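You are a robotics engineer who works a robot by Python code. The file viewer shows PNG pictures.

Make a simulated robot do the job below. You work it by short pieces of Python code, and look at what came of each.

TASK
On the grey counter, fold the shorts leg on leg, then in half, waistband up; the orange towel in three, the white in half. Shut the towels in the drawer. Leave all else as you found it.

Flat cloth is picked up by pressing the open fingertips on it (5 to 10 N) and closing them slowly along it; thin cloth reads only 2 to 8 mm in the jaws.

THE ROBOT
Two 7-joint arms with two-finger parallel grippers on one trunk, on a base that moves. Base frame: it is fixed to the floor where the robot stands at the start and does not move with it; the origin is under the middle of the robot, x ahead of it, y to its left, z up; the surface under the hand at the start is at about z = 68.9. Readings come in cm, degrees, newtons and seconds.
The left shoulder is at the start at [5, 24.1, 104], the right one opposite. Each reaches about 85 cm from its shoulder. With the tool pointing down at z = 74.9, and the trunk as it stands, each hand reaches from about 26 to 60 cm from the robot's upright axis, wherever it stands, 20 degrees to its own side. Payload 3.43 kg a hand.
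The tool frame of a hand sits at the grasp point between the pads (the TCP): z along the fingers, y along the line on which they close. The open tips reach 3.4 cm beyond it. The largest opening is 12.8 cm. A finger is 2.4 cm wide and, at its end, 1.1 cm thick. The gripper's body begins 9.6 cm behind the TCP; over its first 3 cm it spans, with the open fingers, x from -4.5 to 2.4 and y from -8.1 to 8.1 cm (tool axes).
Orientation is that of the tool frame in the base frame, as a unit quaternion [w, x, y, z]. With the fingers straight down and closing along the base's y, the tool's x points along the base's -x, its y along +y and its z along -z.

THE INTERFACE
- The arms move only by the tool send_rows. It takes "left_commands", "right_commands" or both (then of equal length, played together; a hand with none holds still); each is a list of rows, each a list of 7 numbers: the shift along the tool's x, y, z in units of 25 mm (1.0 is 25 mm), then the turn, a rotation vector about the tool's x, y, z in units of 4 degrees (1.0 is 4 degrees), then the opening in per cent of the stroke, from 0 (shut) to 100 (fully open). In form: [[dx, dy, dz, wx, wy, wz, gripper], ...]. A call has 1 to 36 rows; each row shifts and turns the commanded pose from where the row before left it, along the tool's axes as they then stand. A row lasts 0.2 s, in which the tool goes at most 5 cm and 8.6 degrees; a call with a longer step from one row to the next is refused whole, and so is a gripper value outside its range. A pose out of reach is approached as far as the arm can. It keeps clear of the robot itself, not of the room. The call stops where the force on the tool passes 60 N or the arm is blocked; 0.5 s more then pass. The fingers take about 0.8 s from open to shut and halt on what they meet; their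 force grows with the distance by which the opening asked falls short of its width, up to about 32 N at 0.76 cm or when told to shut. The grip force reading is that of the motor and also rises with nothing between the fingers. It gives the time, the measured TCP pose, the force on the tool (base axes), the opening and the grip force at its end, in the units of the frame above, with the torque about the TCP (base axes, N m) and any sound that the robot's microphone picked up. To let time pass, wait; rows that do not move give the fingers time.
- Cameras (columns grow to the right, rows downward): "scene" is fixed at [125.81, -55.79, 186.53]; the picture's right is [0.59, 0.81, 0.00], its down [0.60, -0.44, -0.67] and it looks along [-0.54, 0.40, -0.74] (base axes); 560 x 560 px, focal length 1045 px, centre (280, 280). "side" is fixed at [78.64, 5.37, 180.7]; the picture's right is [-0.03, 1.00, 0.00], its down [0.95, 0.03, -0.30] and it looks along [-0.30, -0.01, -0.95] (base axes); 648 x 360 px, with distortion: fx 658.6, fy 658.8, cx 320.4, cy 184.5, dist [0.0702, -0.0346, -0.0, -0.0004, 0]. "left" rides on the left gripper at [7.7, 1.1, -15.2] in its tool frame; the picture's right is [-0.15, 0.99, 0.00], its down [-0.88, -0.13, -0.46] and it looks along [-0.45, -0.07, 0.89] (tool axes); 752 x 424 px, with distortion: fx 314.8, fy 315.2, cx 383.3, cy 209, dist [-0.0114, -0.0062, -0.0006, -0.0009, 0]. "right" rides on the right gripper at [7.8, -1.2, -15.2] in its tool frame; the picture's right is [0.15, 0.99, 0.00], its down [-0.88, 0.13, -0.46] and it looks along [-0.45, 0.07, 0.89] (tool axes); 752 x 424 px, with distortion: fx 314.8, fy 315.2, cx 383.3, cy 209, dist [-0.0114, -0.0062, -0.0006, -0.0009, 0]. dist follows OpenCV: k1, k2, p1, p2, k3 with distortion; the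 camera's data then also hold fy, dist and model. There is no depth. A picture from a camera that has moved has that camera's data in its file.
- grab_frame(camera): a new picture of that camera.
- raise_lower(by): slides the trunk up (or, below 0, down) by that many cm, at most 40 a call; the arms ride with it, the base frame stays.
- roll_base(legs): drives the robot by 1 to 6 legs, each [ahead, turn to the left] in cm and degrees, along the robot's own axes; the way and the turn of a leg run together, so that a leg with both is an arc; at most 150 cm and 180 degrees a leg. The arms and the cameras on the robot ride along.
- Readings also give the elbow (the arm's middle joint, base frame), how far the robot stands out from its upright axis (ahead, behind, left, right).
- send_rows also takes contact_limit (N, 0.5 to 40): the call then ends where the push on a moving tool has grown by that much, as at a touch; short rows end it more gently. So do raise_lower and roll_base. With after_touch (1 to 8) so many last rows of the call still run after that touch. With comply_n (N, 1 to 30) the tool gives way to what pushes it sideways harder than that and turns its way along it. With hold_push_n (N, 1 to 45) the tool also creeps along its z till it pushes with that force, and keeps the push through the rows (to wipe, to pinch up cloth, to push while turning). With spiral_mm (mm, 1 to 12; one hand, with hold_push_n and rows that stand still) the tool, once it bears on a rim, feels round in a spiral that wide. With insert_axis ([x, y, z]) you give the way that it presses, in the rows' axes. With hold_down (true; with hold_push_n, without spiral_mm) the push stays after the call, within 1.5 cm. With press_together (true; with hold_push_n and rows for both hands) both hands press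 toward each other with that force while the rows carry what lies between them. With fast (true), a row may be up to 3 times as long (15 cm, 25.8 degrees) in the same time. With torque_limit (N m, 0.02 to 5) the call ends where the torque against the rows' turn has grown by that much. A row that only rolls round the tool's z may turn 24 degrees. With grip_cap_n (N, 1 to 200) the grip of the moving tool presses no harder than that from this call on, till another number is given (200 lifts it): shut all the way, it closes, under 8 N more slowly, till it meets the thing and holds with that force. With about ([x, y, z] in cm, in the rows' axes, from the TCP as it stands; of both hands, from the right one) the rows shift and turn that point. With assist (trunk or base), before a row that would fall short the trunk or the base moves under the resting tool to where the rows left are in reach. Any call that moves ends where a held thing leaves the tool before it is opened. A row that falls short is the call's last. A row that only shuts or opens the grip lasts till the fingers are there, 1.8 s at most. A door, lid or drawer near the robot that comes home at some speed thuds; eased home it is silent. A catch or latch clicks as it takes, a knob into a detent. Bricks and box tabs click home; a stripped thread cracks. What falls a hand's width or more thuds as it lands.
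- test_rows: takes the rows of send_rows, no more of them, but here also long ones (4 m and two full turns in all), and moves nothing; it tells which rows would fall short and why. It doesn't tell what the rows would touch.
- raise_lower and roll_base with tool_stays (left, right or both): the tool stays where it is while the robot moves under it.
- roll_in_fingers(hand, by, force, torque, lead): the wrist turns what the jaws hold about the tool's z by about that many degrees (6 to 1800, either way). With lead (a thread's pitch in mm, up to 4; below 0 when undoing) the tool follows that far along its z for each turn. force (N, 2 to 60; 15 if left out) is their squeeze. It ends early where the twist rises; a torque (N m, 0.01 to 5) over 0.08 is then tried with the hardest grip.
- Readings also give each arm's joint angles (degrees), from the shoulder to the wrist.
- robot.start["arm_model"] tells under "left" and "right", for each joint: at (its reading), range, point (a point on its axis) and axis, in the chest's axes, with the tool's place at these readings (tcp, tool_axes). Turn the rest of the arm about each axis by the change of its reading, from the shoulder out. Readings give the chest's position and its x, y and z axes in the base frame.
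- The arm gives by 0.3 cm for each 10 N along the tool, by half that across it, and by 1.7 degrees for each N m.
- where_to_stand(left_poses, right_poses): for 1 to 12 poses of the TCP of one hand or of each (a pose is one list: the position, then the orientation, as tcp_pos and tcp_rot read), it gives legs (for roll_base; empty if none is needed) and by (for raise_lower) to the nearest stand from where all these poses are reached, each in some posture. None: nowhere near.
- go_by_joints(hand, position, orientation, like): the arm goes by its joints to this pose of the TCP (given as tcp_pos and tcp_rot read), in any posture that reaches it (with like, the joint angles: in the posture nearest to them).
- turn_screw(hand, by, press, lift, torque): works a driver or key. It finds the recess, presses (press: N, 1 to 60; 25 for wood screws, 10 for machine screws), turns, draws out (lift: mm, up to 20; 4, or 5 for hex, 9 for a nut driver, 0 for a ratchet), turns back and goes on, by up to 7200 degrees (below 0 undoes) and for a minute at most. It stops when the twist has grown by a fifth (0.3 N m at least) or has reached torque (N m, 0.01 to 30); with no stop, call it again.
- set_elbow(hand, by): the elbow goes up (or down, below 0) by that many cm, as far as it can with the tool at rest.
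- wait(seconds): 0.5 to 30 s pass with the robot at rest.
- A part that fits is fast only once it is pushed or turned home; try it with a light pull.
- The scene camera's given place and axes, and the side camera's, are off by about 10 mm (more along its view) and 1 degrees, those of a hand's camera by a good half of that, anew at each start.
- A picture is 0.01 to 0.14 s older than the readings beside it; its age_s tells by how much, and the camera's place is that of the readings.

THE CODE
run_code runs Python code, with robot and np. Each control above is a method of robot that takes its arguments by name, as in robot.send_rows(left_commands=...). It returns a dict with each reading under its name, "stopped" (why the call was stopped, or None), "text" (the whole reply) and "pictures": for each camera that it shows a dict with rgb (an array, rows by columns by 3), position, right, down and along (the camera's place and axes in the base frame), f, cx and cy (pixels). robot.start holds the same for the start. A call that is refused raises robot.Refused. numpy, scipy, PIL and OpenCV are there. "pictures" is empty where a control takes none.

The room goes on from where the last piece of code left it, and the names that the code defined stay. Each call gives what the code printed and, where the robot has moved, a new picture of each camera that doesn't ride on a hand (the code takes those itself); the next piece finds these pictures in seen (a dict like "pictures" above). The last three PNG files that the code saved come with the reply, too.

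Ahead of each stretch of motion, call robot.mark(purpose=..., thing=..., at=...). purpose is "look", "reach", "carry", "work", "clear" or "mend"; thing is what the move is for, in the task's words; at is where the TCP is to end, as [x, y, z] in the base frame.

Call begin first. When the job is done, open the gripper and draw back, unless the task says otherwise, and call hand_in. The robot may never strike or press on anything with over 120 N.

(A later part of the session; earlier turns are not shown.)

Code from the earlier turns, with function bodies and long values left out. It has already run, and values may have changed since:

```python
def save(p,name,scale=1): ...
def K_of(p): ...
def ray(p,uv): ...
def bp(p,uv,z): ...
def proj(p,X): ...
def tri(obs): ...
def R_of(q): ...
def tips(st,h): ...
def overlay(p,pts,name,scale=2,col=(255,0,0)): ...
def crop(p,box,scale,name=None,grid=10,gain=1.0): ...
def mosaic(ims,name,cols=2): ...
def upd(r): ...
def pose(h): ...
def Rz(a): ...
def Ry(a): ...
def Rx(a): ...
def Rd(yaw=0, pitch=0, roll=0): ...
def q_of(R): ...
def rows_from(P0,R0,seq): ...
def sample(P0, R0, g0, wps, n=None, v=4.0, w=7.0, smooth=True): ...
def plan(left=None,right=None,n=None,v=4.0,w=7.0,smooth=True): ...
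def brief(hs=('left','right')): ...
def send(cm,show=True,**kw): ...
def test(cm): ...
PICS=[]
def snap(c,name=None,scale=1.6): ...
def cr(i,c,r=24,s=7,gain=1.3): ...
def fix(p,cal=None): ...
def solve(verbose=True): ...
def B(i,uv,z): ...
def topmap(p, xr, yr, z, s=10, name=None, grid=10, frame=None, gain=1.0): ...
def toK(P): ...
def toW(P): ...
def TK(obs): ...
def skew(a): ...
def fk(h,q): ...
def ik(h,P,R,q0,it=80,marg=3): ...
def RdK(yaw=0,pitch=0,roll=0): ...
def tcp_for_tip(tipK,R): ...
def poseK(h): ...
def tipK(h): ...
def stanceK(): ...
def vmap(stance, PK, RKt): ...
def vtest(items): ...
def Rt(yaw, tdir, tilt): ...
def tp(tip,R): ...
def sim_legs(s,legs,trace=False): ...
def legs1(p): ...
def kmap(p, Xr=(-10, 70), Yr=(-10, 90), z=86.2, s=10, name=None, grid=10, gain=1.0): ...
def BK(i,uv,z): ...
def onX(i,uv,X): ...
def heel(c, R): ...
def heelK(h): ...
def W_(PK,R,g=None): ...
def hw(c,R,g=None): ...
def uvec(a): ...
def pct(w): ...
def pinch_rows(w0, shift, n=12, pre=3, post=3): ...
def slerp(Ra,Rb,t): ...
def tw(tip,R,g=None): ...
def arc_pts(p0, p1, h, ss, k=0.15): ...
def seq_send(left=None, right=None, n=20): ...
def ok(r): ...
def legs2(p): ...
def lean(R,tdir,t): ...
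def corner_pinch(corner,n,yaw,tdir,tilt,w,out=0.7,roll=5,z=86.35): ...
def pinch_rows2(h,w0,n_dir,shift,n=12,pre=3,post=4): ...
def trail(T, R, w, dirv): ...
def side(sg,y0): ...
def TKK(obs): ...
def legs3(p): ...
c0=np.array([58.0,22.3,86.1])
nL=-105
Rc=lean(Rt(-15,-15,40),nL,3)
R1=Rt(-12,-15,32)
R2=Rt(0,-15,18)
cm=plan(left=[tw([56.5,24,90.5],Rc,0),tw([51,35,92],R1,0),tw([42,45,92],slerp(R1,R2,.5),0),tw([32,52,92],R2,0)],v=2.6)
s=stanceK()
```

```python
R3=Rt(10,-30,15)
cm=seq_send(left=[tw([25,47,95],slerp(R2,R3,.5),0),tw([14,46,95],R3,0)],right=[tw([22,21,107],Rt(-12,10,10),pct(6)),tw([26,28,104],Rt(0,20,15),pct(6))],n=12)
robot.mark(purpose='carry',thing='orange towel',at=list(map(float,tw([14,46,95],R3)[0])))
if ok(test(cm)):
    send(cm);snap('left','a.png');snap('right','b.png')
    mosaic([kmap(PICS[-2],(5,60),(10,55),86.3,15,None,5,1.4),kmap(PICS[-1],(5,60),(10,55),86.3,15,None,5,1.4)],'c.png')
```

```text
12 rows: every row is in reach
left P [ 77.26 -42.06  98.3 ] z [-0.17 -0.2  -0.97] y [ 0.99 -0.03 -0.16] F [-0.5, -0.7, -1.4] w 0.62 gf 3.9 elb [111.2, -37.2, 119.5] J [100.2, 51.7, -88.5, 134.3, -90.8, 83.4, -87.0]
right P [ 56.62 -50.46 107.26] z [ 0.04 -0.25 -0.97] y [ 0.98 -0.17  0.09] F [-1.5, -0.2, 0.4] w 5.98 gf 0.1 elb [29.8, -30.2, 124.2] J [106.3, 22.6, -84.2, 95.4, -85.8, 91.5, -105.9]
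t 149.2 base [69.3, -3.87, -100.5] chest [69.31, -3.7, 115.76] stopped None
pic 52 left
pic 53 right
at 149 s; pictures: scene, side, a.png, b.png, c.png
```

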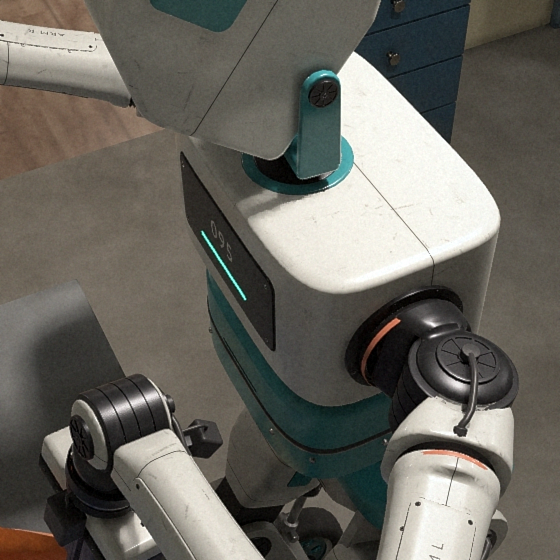

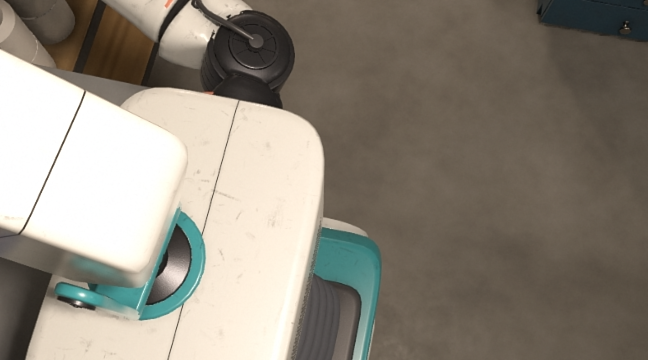

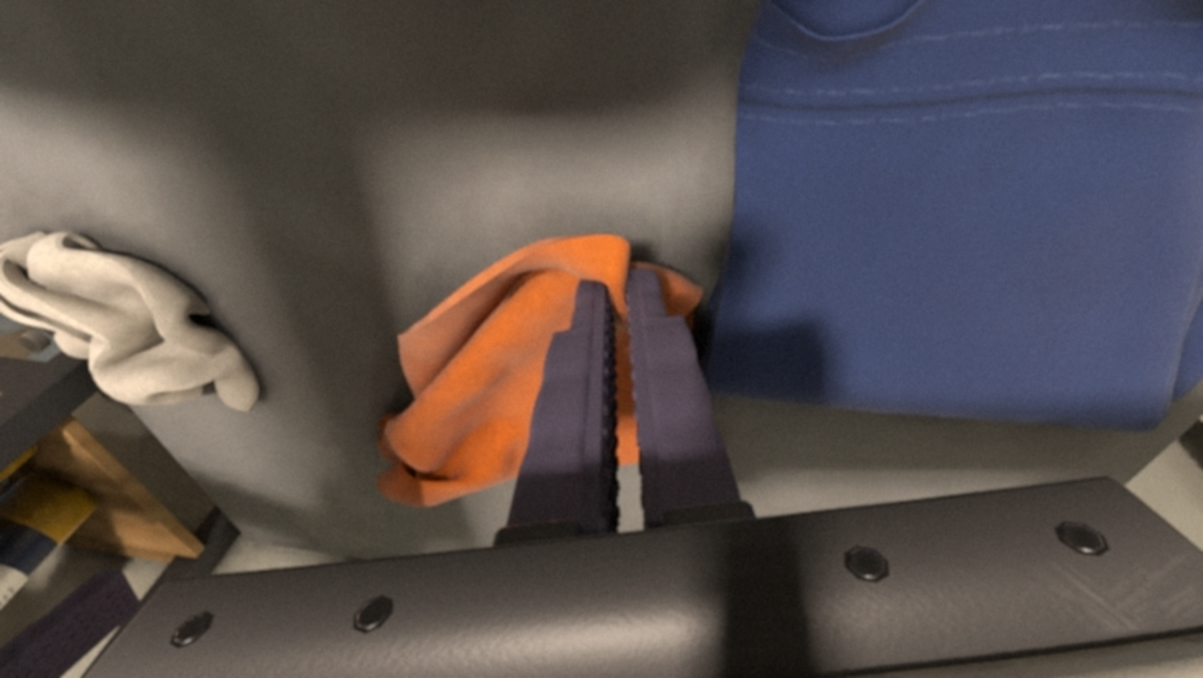

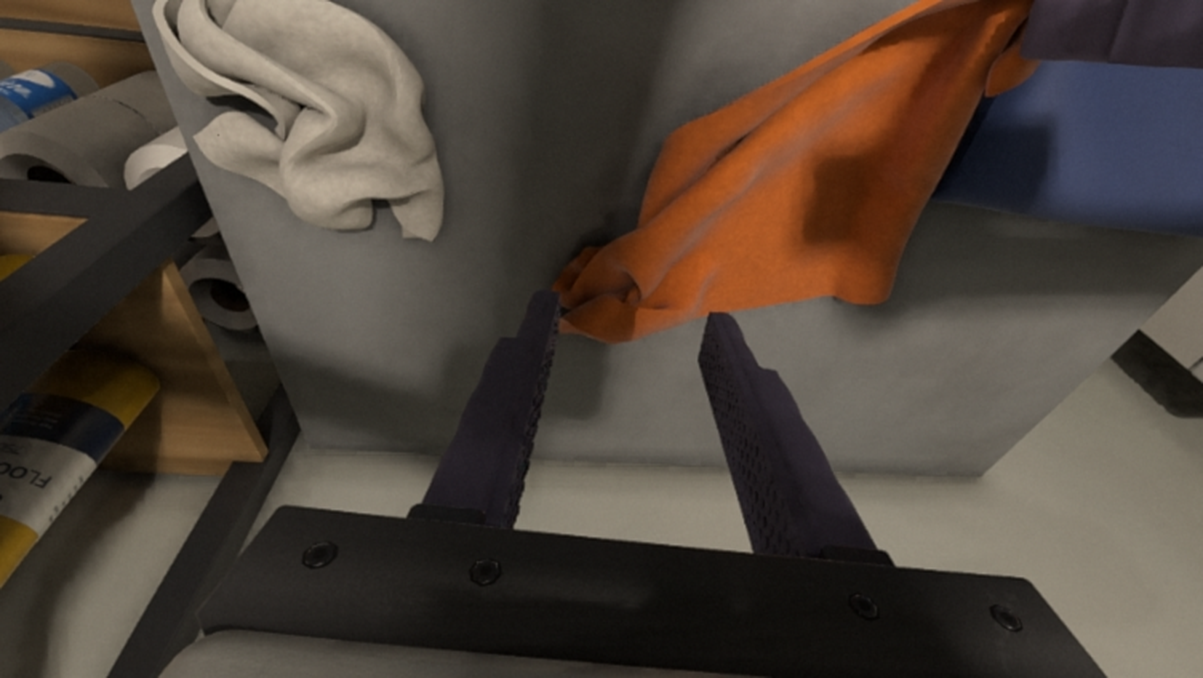

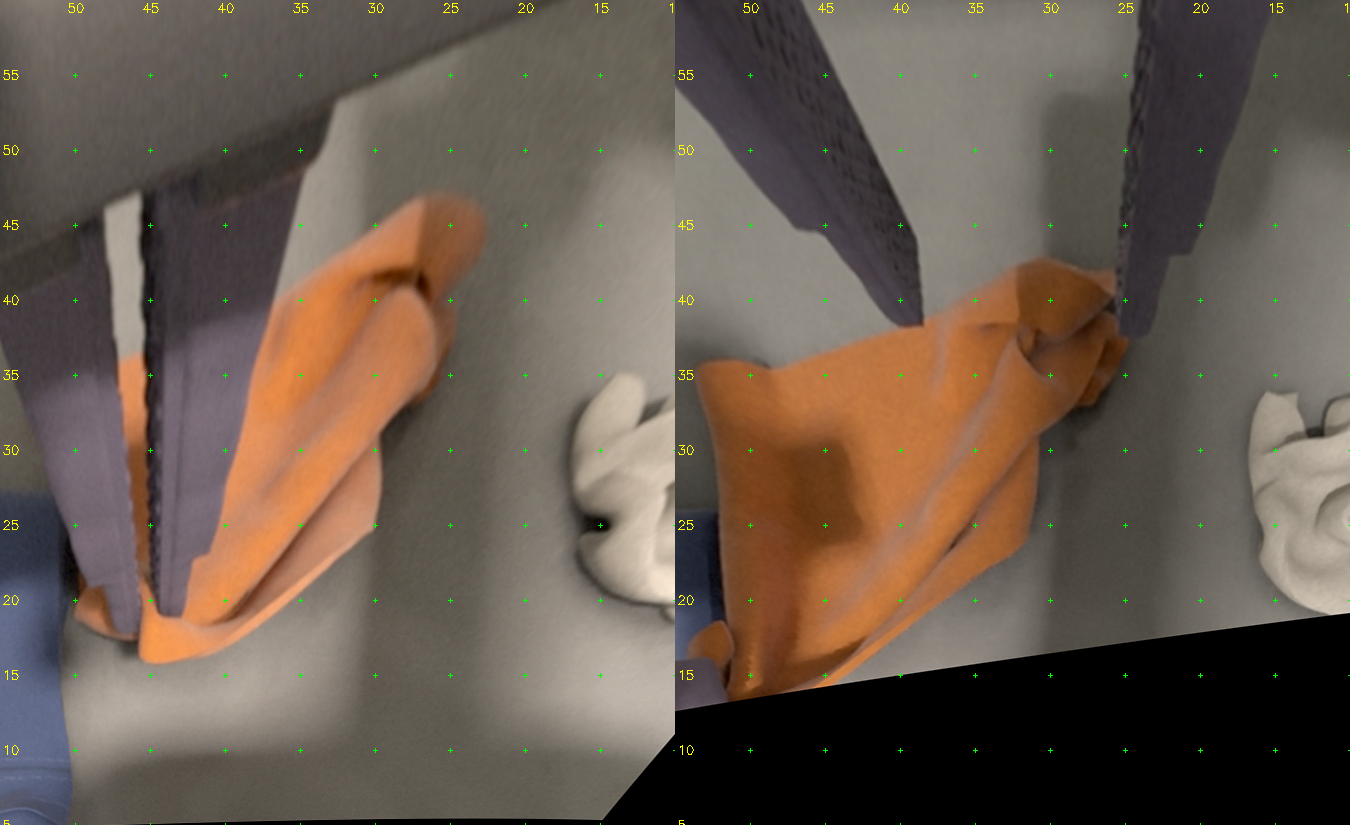

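```python
c1=np.array([33.8,50.3,86.1])
for td,tl in ((75,32),(80,36),(70,30)):
    R=Rt(td-180,td,tl);print(td,tl)
    test(plan(right=[hw(c1+[-1,-8,11],slerp(poseK('right')[1],R,.65),pct(5)),hw(c1+[0,0,4.5],R,pct(5)),hw(c1,R)],w=7.5))
```

```text
75 32
19 rows: every row is in reach
80 36
19 rows: every row is in reach
70 30
20 rows: every row is in reach
at 149 s; pictures: scene, side
```

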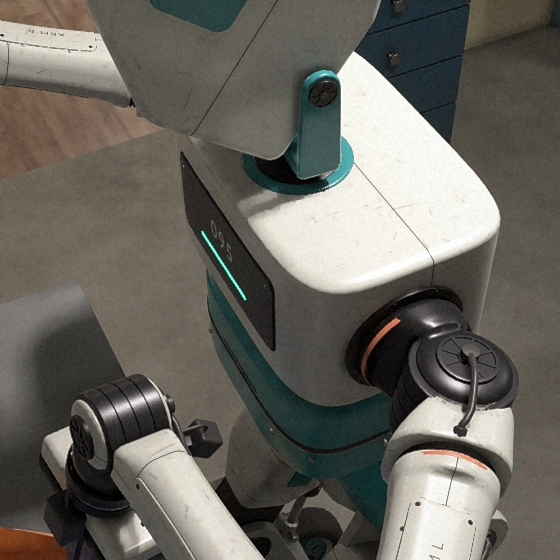

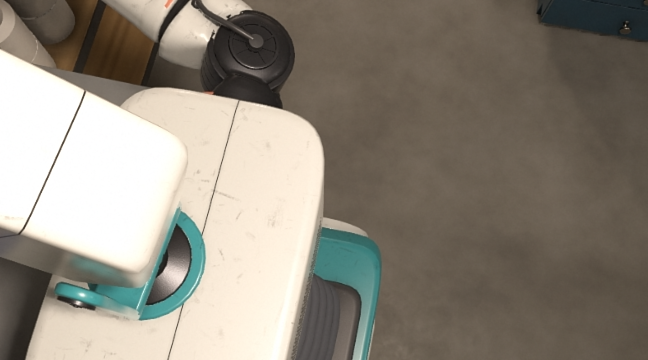

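```python
RR=Rt(-102,78,33)
cm=plan(right=[hw(c1+[-1,-8,11],slerp(poseK('right')[1],RR,.65),pct(5)),hw(c1+[0,0,4.5],RR,pct(5))],w=7.5)
robot.mark(purpose='reach',thing='orange towel',at=list(map(float,hw(c1,RR)[0])))
if ok(test(cm)):
    send(cm);snap('right','b.png');snap('left','a.png')
    kmap(PICS[-2],(20,45),(35,60),86.5,30,'c.png',5,1.4)
```

```text
18 rows: every row is in reach
right P [ 76.38 -62.7   94.11] z [ 0.5  -0.21 -0.84] y [-0.39 -0.92  0.  ] F [-1.0, -0.7, 1.2] w 5.09 gf 0.1 elb [44.5, -35.3, 113.8] J [86.1, -6.3, -86.3, 49.7, -82.2, 60.3, -25.3]
t 153.6 base [69.3, -3.87, -100.5] chest [69.31, -3.7, 115.76] stopped None
pic 54 right
pic 55 left
at 154 s; pictures: scene, side, b.png, a.png, c.png
```

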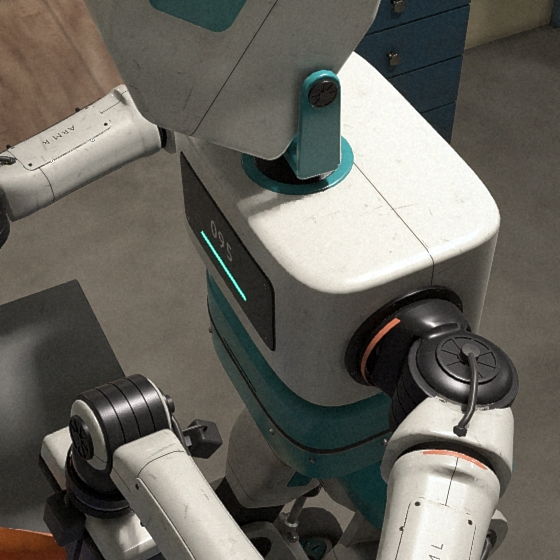

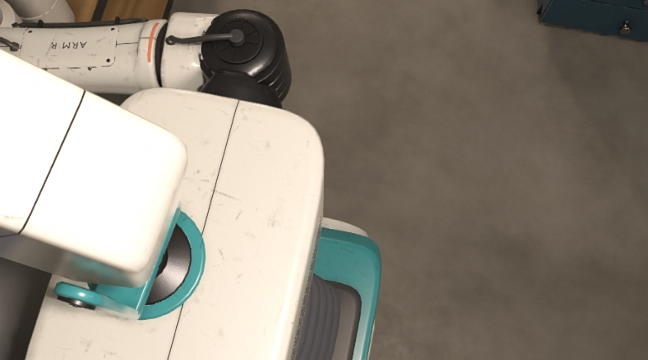

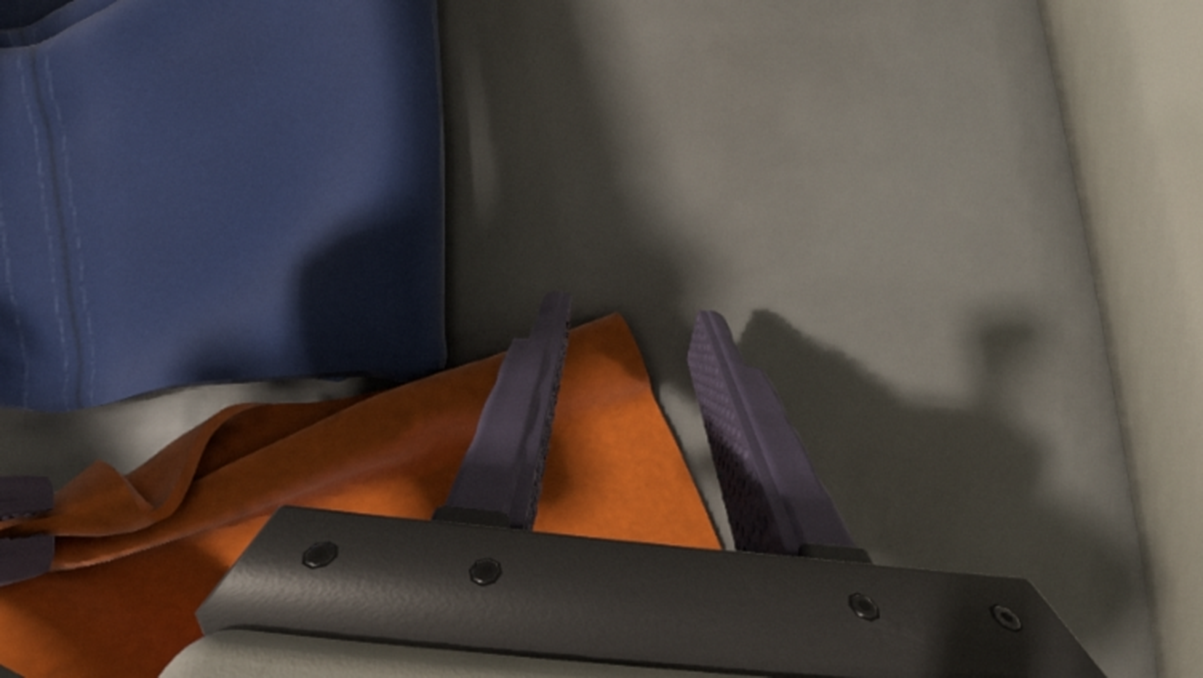

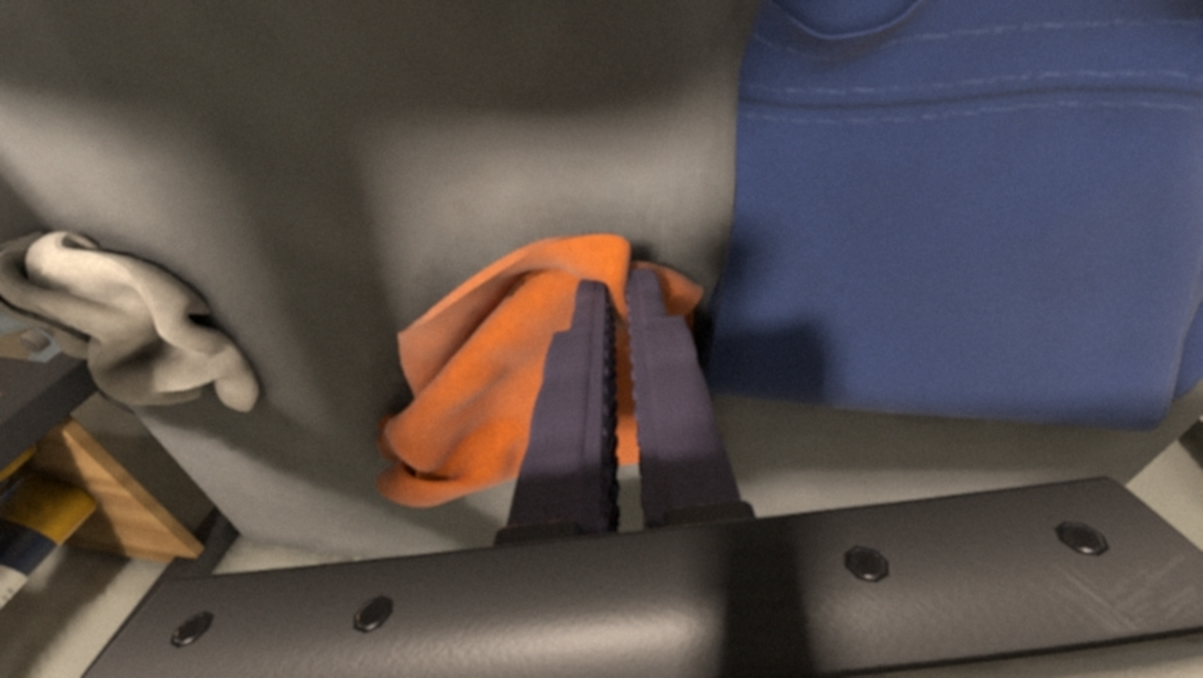

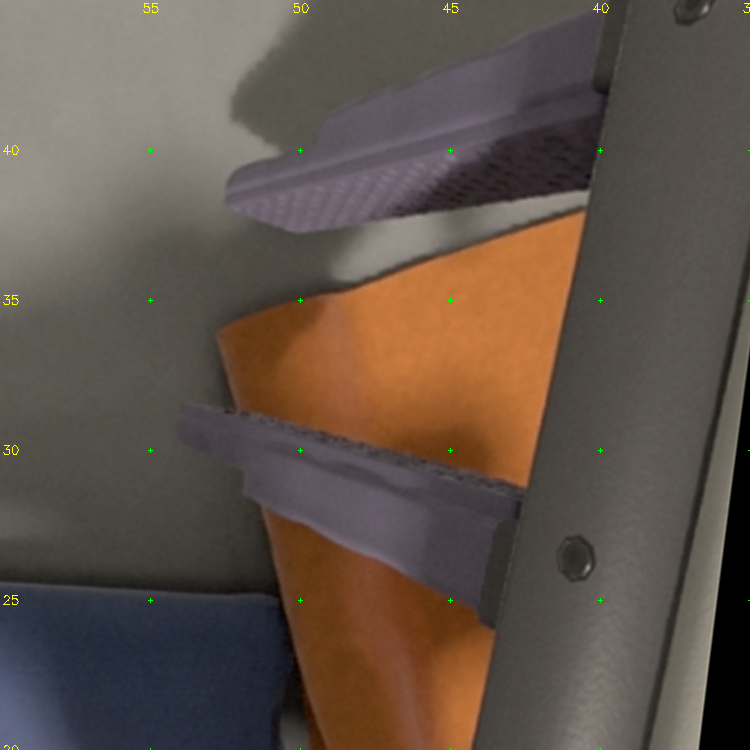

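```python
print(TKK([(53,(886/1.6,301/1.6)),(54,(617/1.6,313/1.6))]))
nR=173;RR=lean(Rt(-97,83,33),nR,3);c1=np.array([33.45,49.6,86.1])
cm=plan(right=[hw(c1+[0,0,2],RR),hw(c1,RR)],n=8)
if ok(test(cm)):
    r=send(cm,contact_limit=6);print(heelK('right'))
    r=send({'right_commands':pinch_rows2('right',5,nR,1.8,n=9,pre=2,post=5)},hold_push_n=6);print(heelK('right'))
    snap('right','a.png');
```

```text
(array([33.97, 52.32, 88.18]), np.float64(3.2))
8 rows: every row is in reach
right P [ 75.7  -62.56  90.23] z [ 0.53 -0.12 -0.84] y [-0.3  -0.95 -0.05] F [-0.4, -1.8, 3.5] w 5.09 gf 0.0 elb [45.9, -35.0, 111.4] J [81.3, -8.8, -84.3, 40.4, -78.4, 62.7, -38.9]
t 156.3 base [69.3, -3.87, -100.5] chest [69.31, -3.66, 115.75] stopped stopped in row 8 (right hand): the force on the tool changed by as much as was asked; the commanded pose now lies on the row's line, as far along as the tool got
[33.54 49.6  86.76]
right P [ 76.29 -60.97  90.24] z [ 0.54 -0.13 -0.83] y [-0.3  -0.95 -0.05] F [-0.6, -2.3, 7.5] w 0.6 gf 5.5 elb [44.2, -35.0, 111.2] J [81.2, -5.6, -85.7, 48.8, -80.1, 60.5, -33.3]
t 159.9 base [69.3, -3.87, -100.5] chest [69.32, -3.65, 115.76] stopped None
[31.88 49.9  86.77]
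pic 56 right
at 160 s; pictures: scene, side, a.png
```

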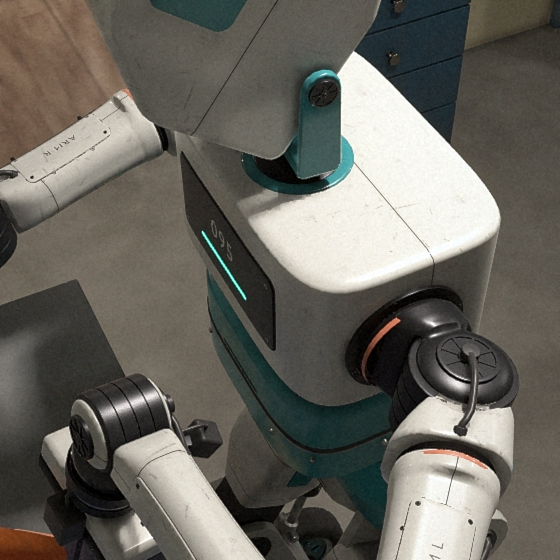

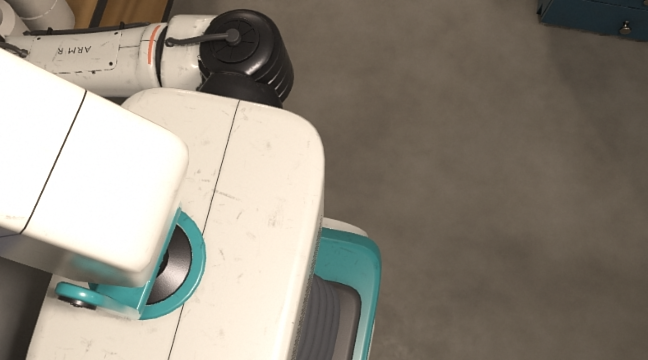

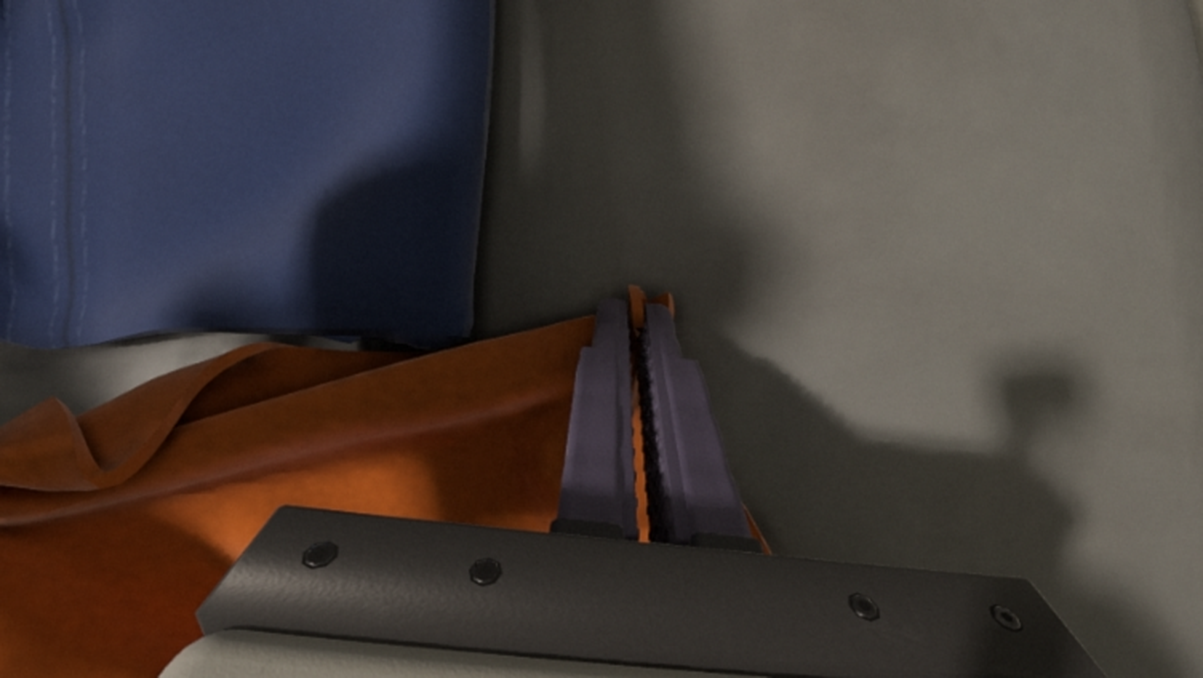

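```python
L0=tipK('left');R0=tipK('right');print(L0,R0,np.linalg.norm(L0-R0))
RL0=poseK('left')[1];RR0=poseK('right')[1]
def lift_path(zt,xt,pit,yl=-18,yr=8):
    RLh=Rt(yl,yl,pit);RRh=Rt(yr-180,yr,pit)
    mids=[(np.array([23,47,98.]),8,-4.5),(np.array([24,44,105.]),-18,-1),(np.array([25,39,114.]),-50,0),(np.array([xt+.5,35,(zt+114)/2+1]),-78,0),(np.array([xt,33.5,zt]),-90,0)]
    Lw=[];Rw=[]
    for k,(m,a,dz) in enumerate(mids):
        t=[.12,.35,.62,.85,1][k];v=uvec(a)*np.sqrt(20**2-dz**2)/2+[0,0,dz/2]
        Lw.append(tw(m-v,slerp(RL0,RLh,t**1.5),0));Rw.append(tw(m+v,slerp(RR0,RRh,t),0))
    return Lw,Rw
for zt,xt,pit in ((130,24,55),(135,24,62),(138,22,70)):
    Lw,Rw=lift_path(zt,xt,pit);print(zt,xt,pit);test(seq_send(Lw,Rw,n=26))
```

```text
[13.95 46.02 95.01] [32.02 50.85 87.4 ] 20.19697359890392
130 24 55
26 rows: every row is in reach
135 24 62
26 rows: every row is in reach
138 22 70
26 rows: every row is in reach
at 160 s; pictures: scene, side
```

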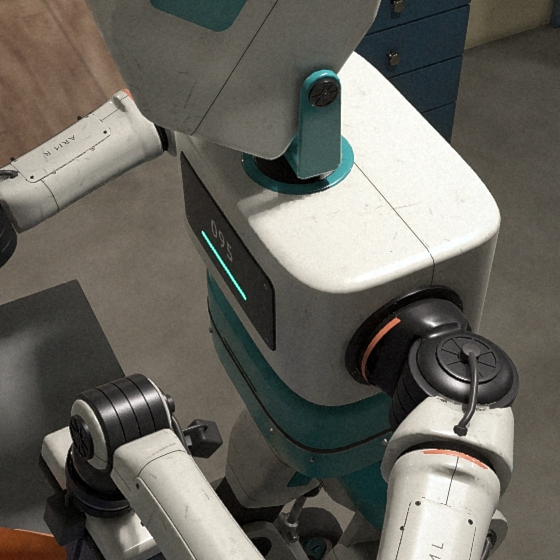

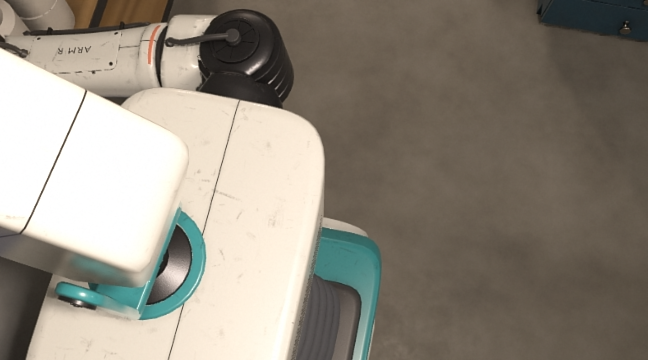

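```python
Lw,Rw=lift_path(135,22,62)
cm=seq_send(Lw,Rw,n=26)
robot.mark(purpose='work',thing='orange towel',at=list(map(float,Rw[-1][0])))
if ok(test(cm)):
    send(cm);print(tipK('left'),tipK('right'));snap('left','a.png');snap('right','b.png');snap('scene');
```

```text
26 rows: every row is in reach
left P [ 74.13 -47.52 136.61] z [-0.42 -0.78 -0.47] y [ 0.88 -0.48  0.  ] F [-3.2, 1.6, -4.6] w 0.62 gf 3.5 elb [109.3, -33.5, 131.7] J [130.5, 44.6, -64.9, 114.1, -92.6, 90.4, -123.0]
right P [ 53.51 -43.66 136.45] z [-0.04 -0.88 -0.47] y [-1.    0.05  0.01] F [-2.0, 0.8, 0.5] w 0.58 gf 4.8 elb [26.9, -19.2, 136.5] J [137.9, 32.1, -73.0, 110.4, -96.0, 96.7, 72.0]
t 165.6 base [69.3, -3.87, -100.5] chest [69.32, -3.7, 115.86] stopped None
[ 21.96  43.46 135.03] [ 22.06  23.81 134.84]
pic 57 left
pic 58 right
pic 59 scene
at 167 s; pictures: scene, side, a.png, b.png
```

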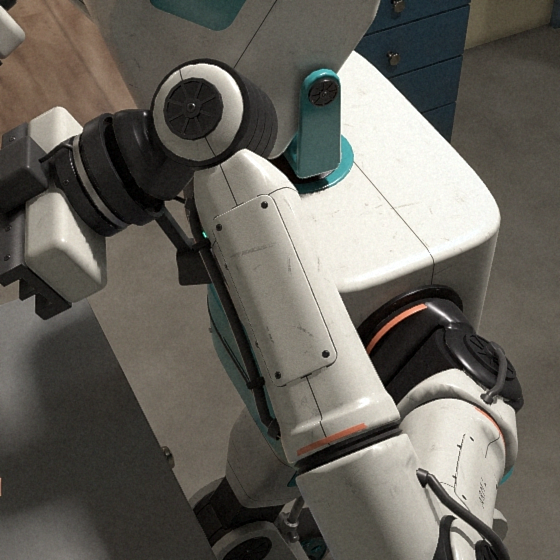

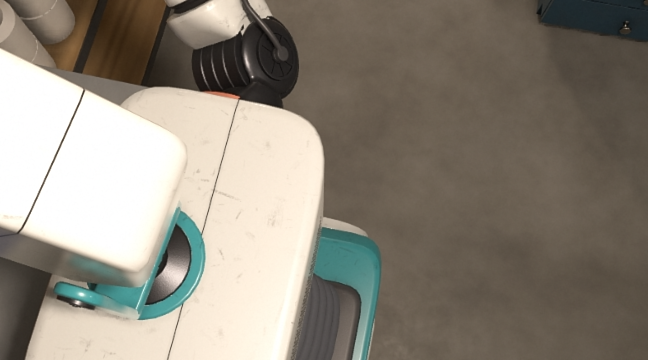

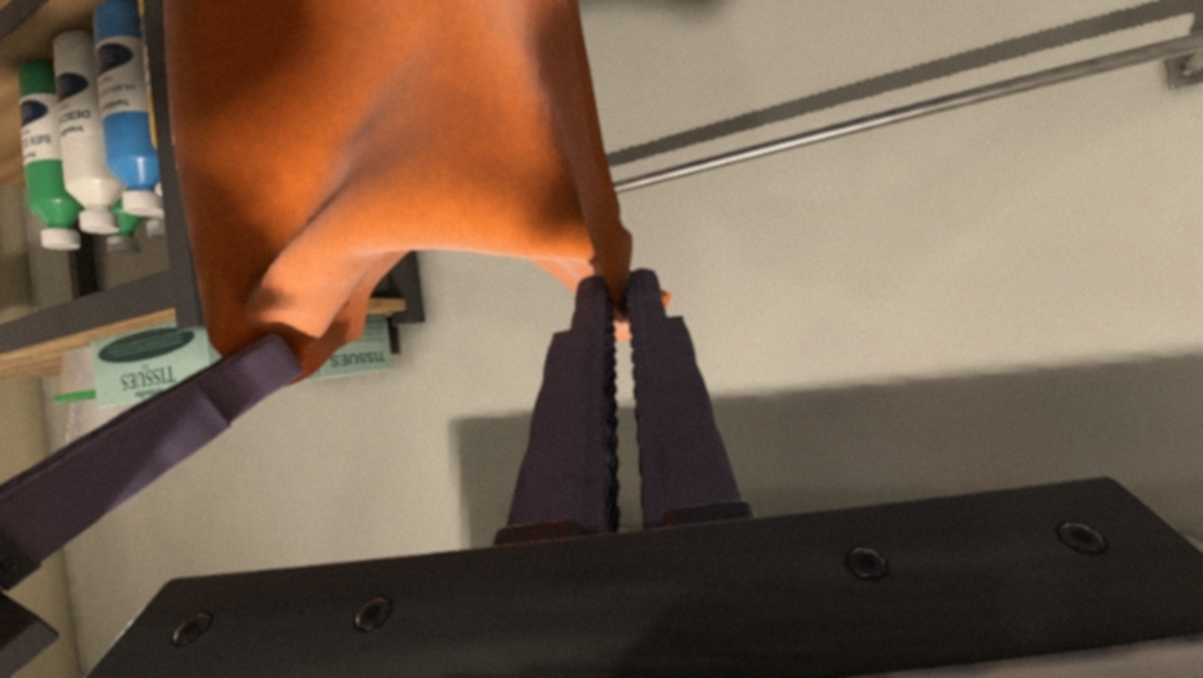

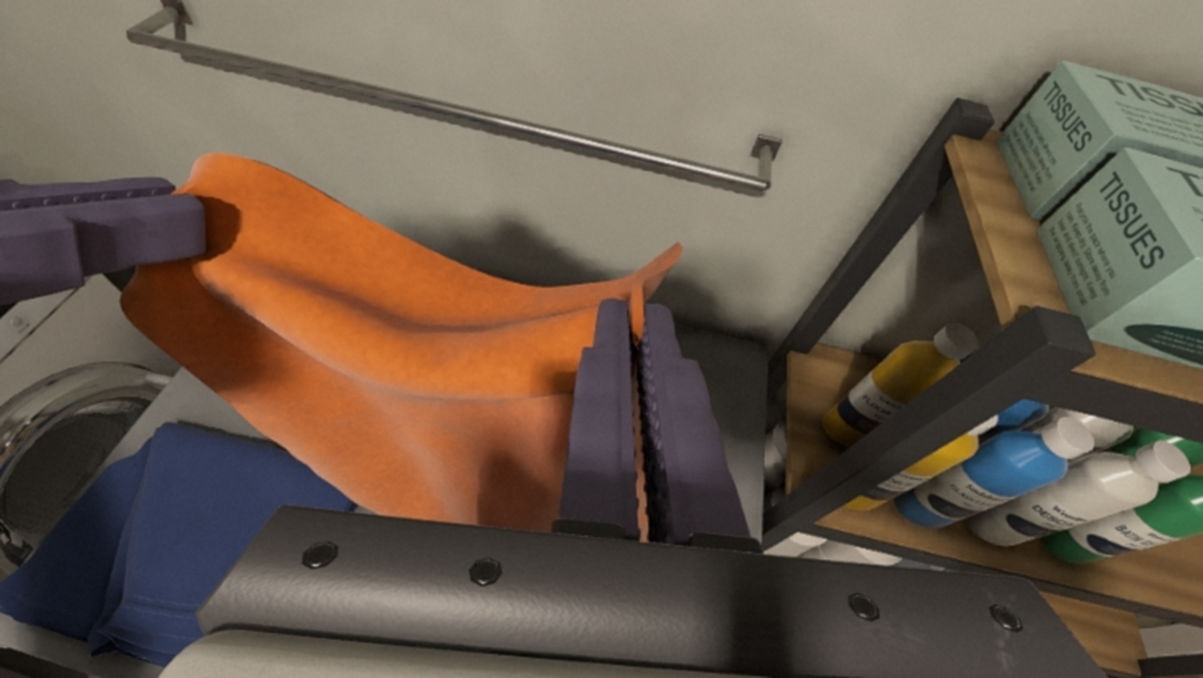

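```python
for X in (18,20,22,24): print(X,onX(59,(0,478),X),onX(59,(0,496),X))
for X in (22,25): print([np.round(onX(58,np.array(uv)/1.6,X),1) for uv in ((205,155),(330,200),(430,252),(520,286),(620,280),(680,245))])
print('ridge',[np.round(onX(57,np.array(uv)/1.6,22),1) for uv in ((590,258),(480,252),(410,252),(350,275),(280,320))])
print('side edges',[np.round(onX(57,np.array(uv)/1.6,21),1) for uv in ((578,5),(605,160),(632,240),(165,5),(178,180),(212,345))])
print('wall shadow',onX(57,np.array((452,420))/1.6,62),onX(57,np.array((1200,355))/1.6,62))
print('rail',onX(58,np.array((767,148))/1.6,62),onX(58,np.array((178,15))/1.6,62))
crop(PICS[59],(0,440,60,540),8,'a.png',10,1.3);
```

```text
18 [ 18.   -62.46 -39.95] [ 18.    42.56 107.91]
20 [  20.   -470.96 -624.77] [ 20.   -94.41 -94.64]
22 [   22.    -879.46 -1209.59] [  22.   -231.38 -297.19]
24 [   24.   -1287.96 -1794.41] [  24.   -368.35 -499.74]
[array([ 22. ,  40.3, 139. ]), array([ 22. ,  35.9, 138.2]), array([ 22. ,  32.3, 136.7]), array([ 22. ,  28.7, 136. ]), array([ 22. ,  24.8, 137.8]), array([ 22. ,  23.1, 140.2])]
[array([ 25. ,  44.2, 135.9]), array([ 25. ,  38.6, 135. ]), array([ 25. ,  34.2, 133.1]), array([ 25. ,  29.7, 132.2]), array([ 25. ,  24.9, 134.4]), array([ 25. ,  22.8, 137.4])]
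ridge [array([ 22. ,  42.6, 133.1]), array([ 22. ,  37.6, 131.8]), array([ 22. ,  33.8, 131.1]), array([ 22. ,  30. , 131.5]), array([ 22. ,  24.7, 132.9])]
side edges [array([ 21.,  44., 124.]), array([ 21. ,  44.2, 129.8]), array([ 21. ,  44.8, 132.9]), array([ 21. ,  19.7, 114.5]), array([ 21. ,  19.3, 124.3]), array([ 21. ,  20.5, 133.7])]
wall shadow [ 62.     1.07 144.44] [ 62.    81.68 144.67]
rail [ 62.    13.53 120.1 ] [ 62.    83.54 119.49]
at 167 s; pictures: a.png
```

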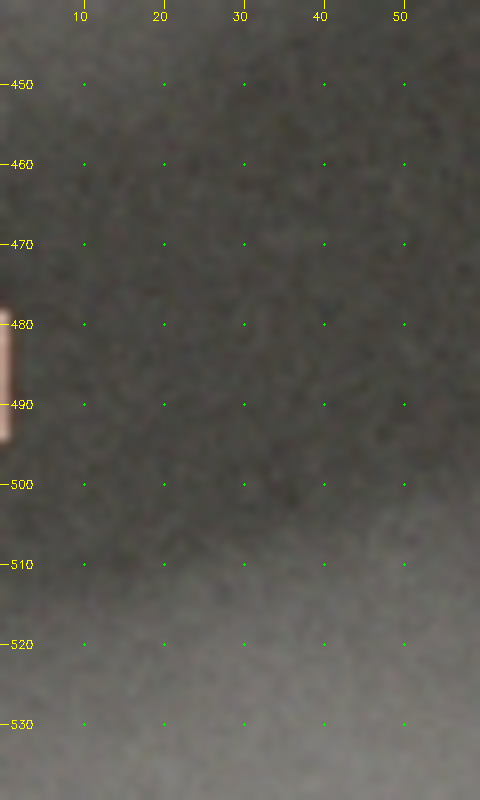

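```python
def pair(x,z,pit,yl=-18,yr=8,ym=33.6,sp=21,g=0):
    return tw([x,ym+sp/2,z],Rt(yl,yl,pit),g),tw([x,ym-sp/2,z],Rt(yr-180,yr,pit),g)
for x,z,pit,yl,yr in ((12,135,50,-25,20),(10,135,45,-30,25),(8,135,45,-35,30),(8,135,55,-40,35),(12,135,40,-25,20),(7,130,40,-30,25)):
    a,b=pair(x,z,pit,yl,yr);print(x,z,pit);test(seq_send([a],[b],n=10))
```

```text
12 135 50
10 rows: every row is in reach
10 135 45
10 rows: every row is in reach
8 135 45
10 rows: every row is in reach
8 135 55
10 rows: every row is in reach
12 135 40
10 rows: every row is in reach
7 130 40
10 rows: every row is in reach
at 170 s; pictures: scene, side
```

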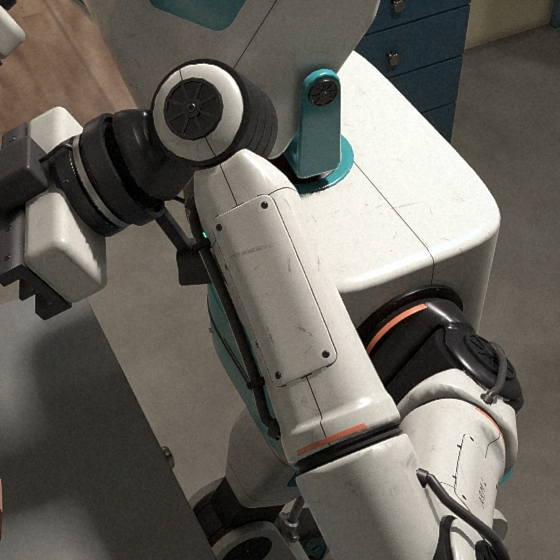

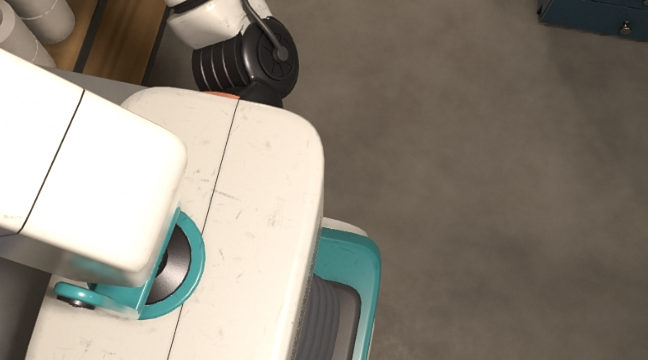

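```python
a,b=pair(10,135,42,-25,15)
cm=seq_send([a],[b],n=12)
robot.mark(purpose='work',thing='orange towel',at=list(map(float,b[0])))
if ok(test(cm)):
    send(cm);print(tipK('left'),tipK('right'));snap('left','a.png');snap('right','b.png');snap('scene','c.png',2);
```

```text
12 rows: right hand would fall short: row 6, 7, 8, 9, 10, 11, 12 (row 6: the arm would meet the robot's body; short by 0.8 cm and 2.0 degrees; the last pose is in reach with the trunk moved by -5.0 cm; with assist the robot looks for a place from which the rows are in reach)
at 170 s; pictures: scene, side
```

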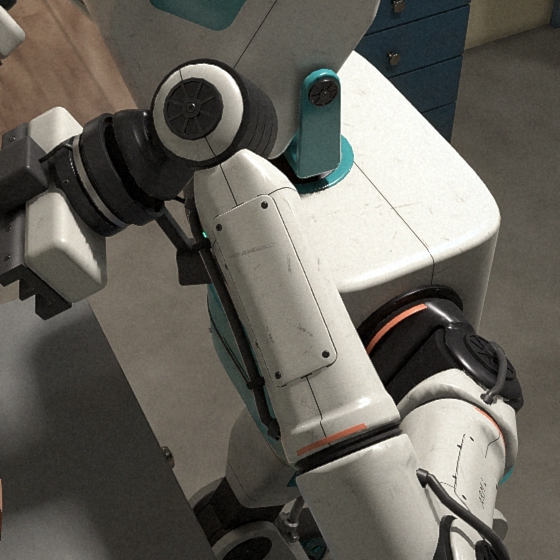

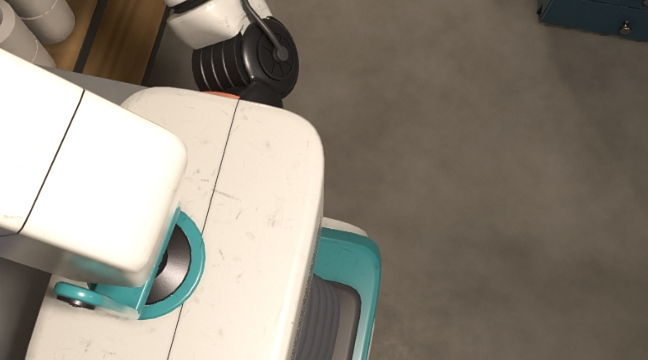

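```python
a,b=pair(10,135,42,-28,26)
cm=seq_send([a],[b],n=12)
robot.mark(purpose='work',thing='orange towel',at=list(map(float,b[0])))
if ok(test(cm)):
    send(cm);print(tipK('left'),tipK('right'));snap('left','a.png');snap('right','b.png');snap('scene','c.png',2);
```

```text
12 rows: every row is in reach
left P [ 76.94 -36.74 137.59] z [-0.41 -0.52 -0.75] y [ 0.78 -0.62  0.  ] F [-1.9, 1.3, -1.0] w 0.62 gf 3.6 elb [108.6, -30.4, 135.4] J [142.0, 41.8, -62.7, 102.1, -62.6, 105.1, -130.3]
right P [ 54.27 -32.46 137.59] z [ 0.18 -0.65 -0.74] y [-0.96 -0.27 -0.  ] F [-0.9, -1.1, 0.8] w 0.58 gf 5.1 elb [25.7, -15.7, 137.5] J [144.3, 35.8, -65.1, 101.2, -63.9, 103.2, 56.0]
t 172.4 base [69.3, -3.87, -100.5] chest [69.33, -3.69, 115.71] stopped None
[  9.99  44.11 135.05] [  9.99  23.11 135.07]
pic 60 left
pic 61 right
pic 62 scene
at 173 s; pictures: scene, side, a.png, b.png, c.png
```

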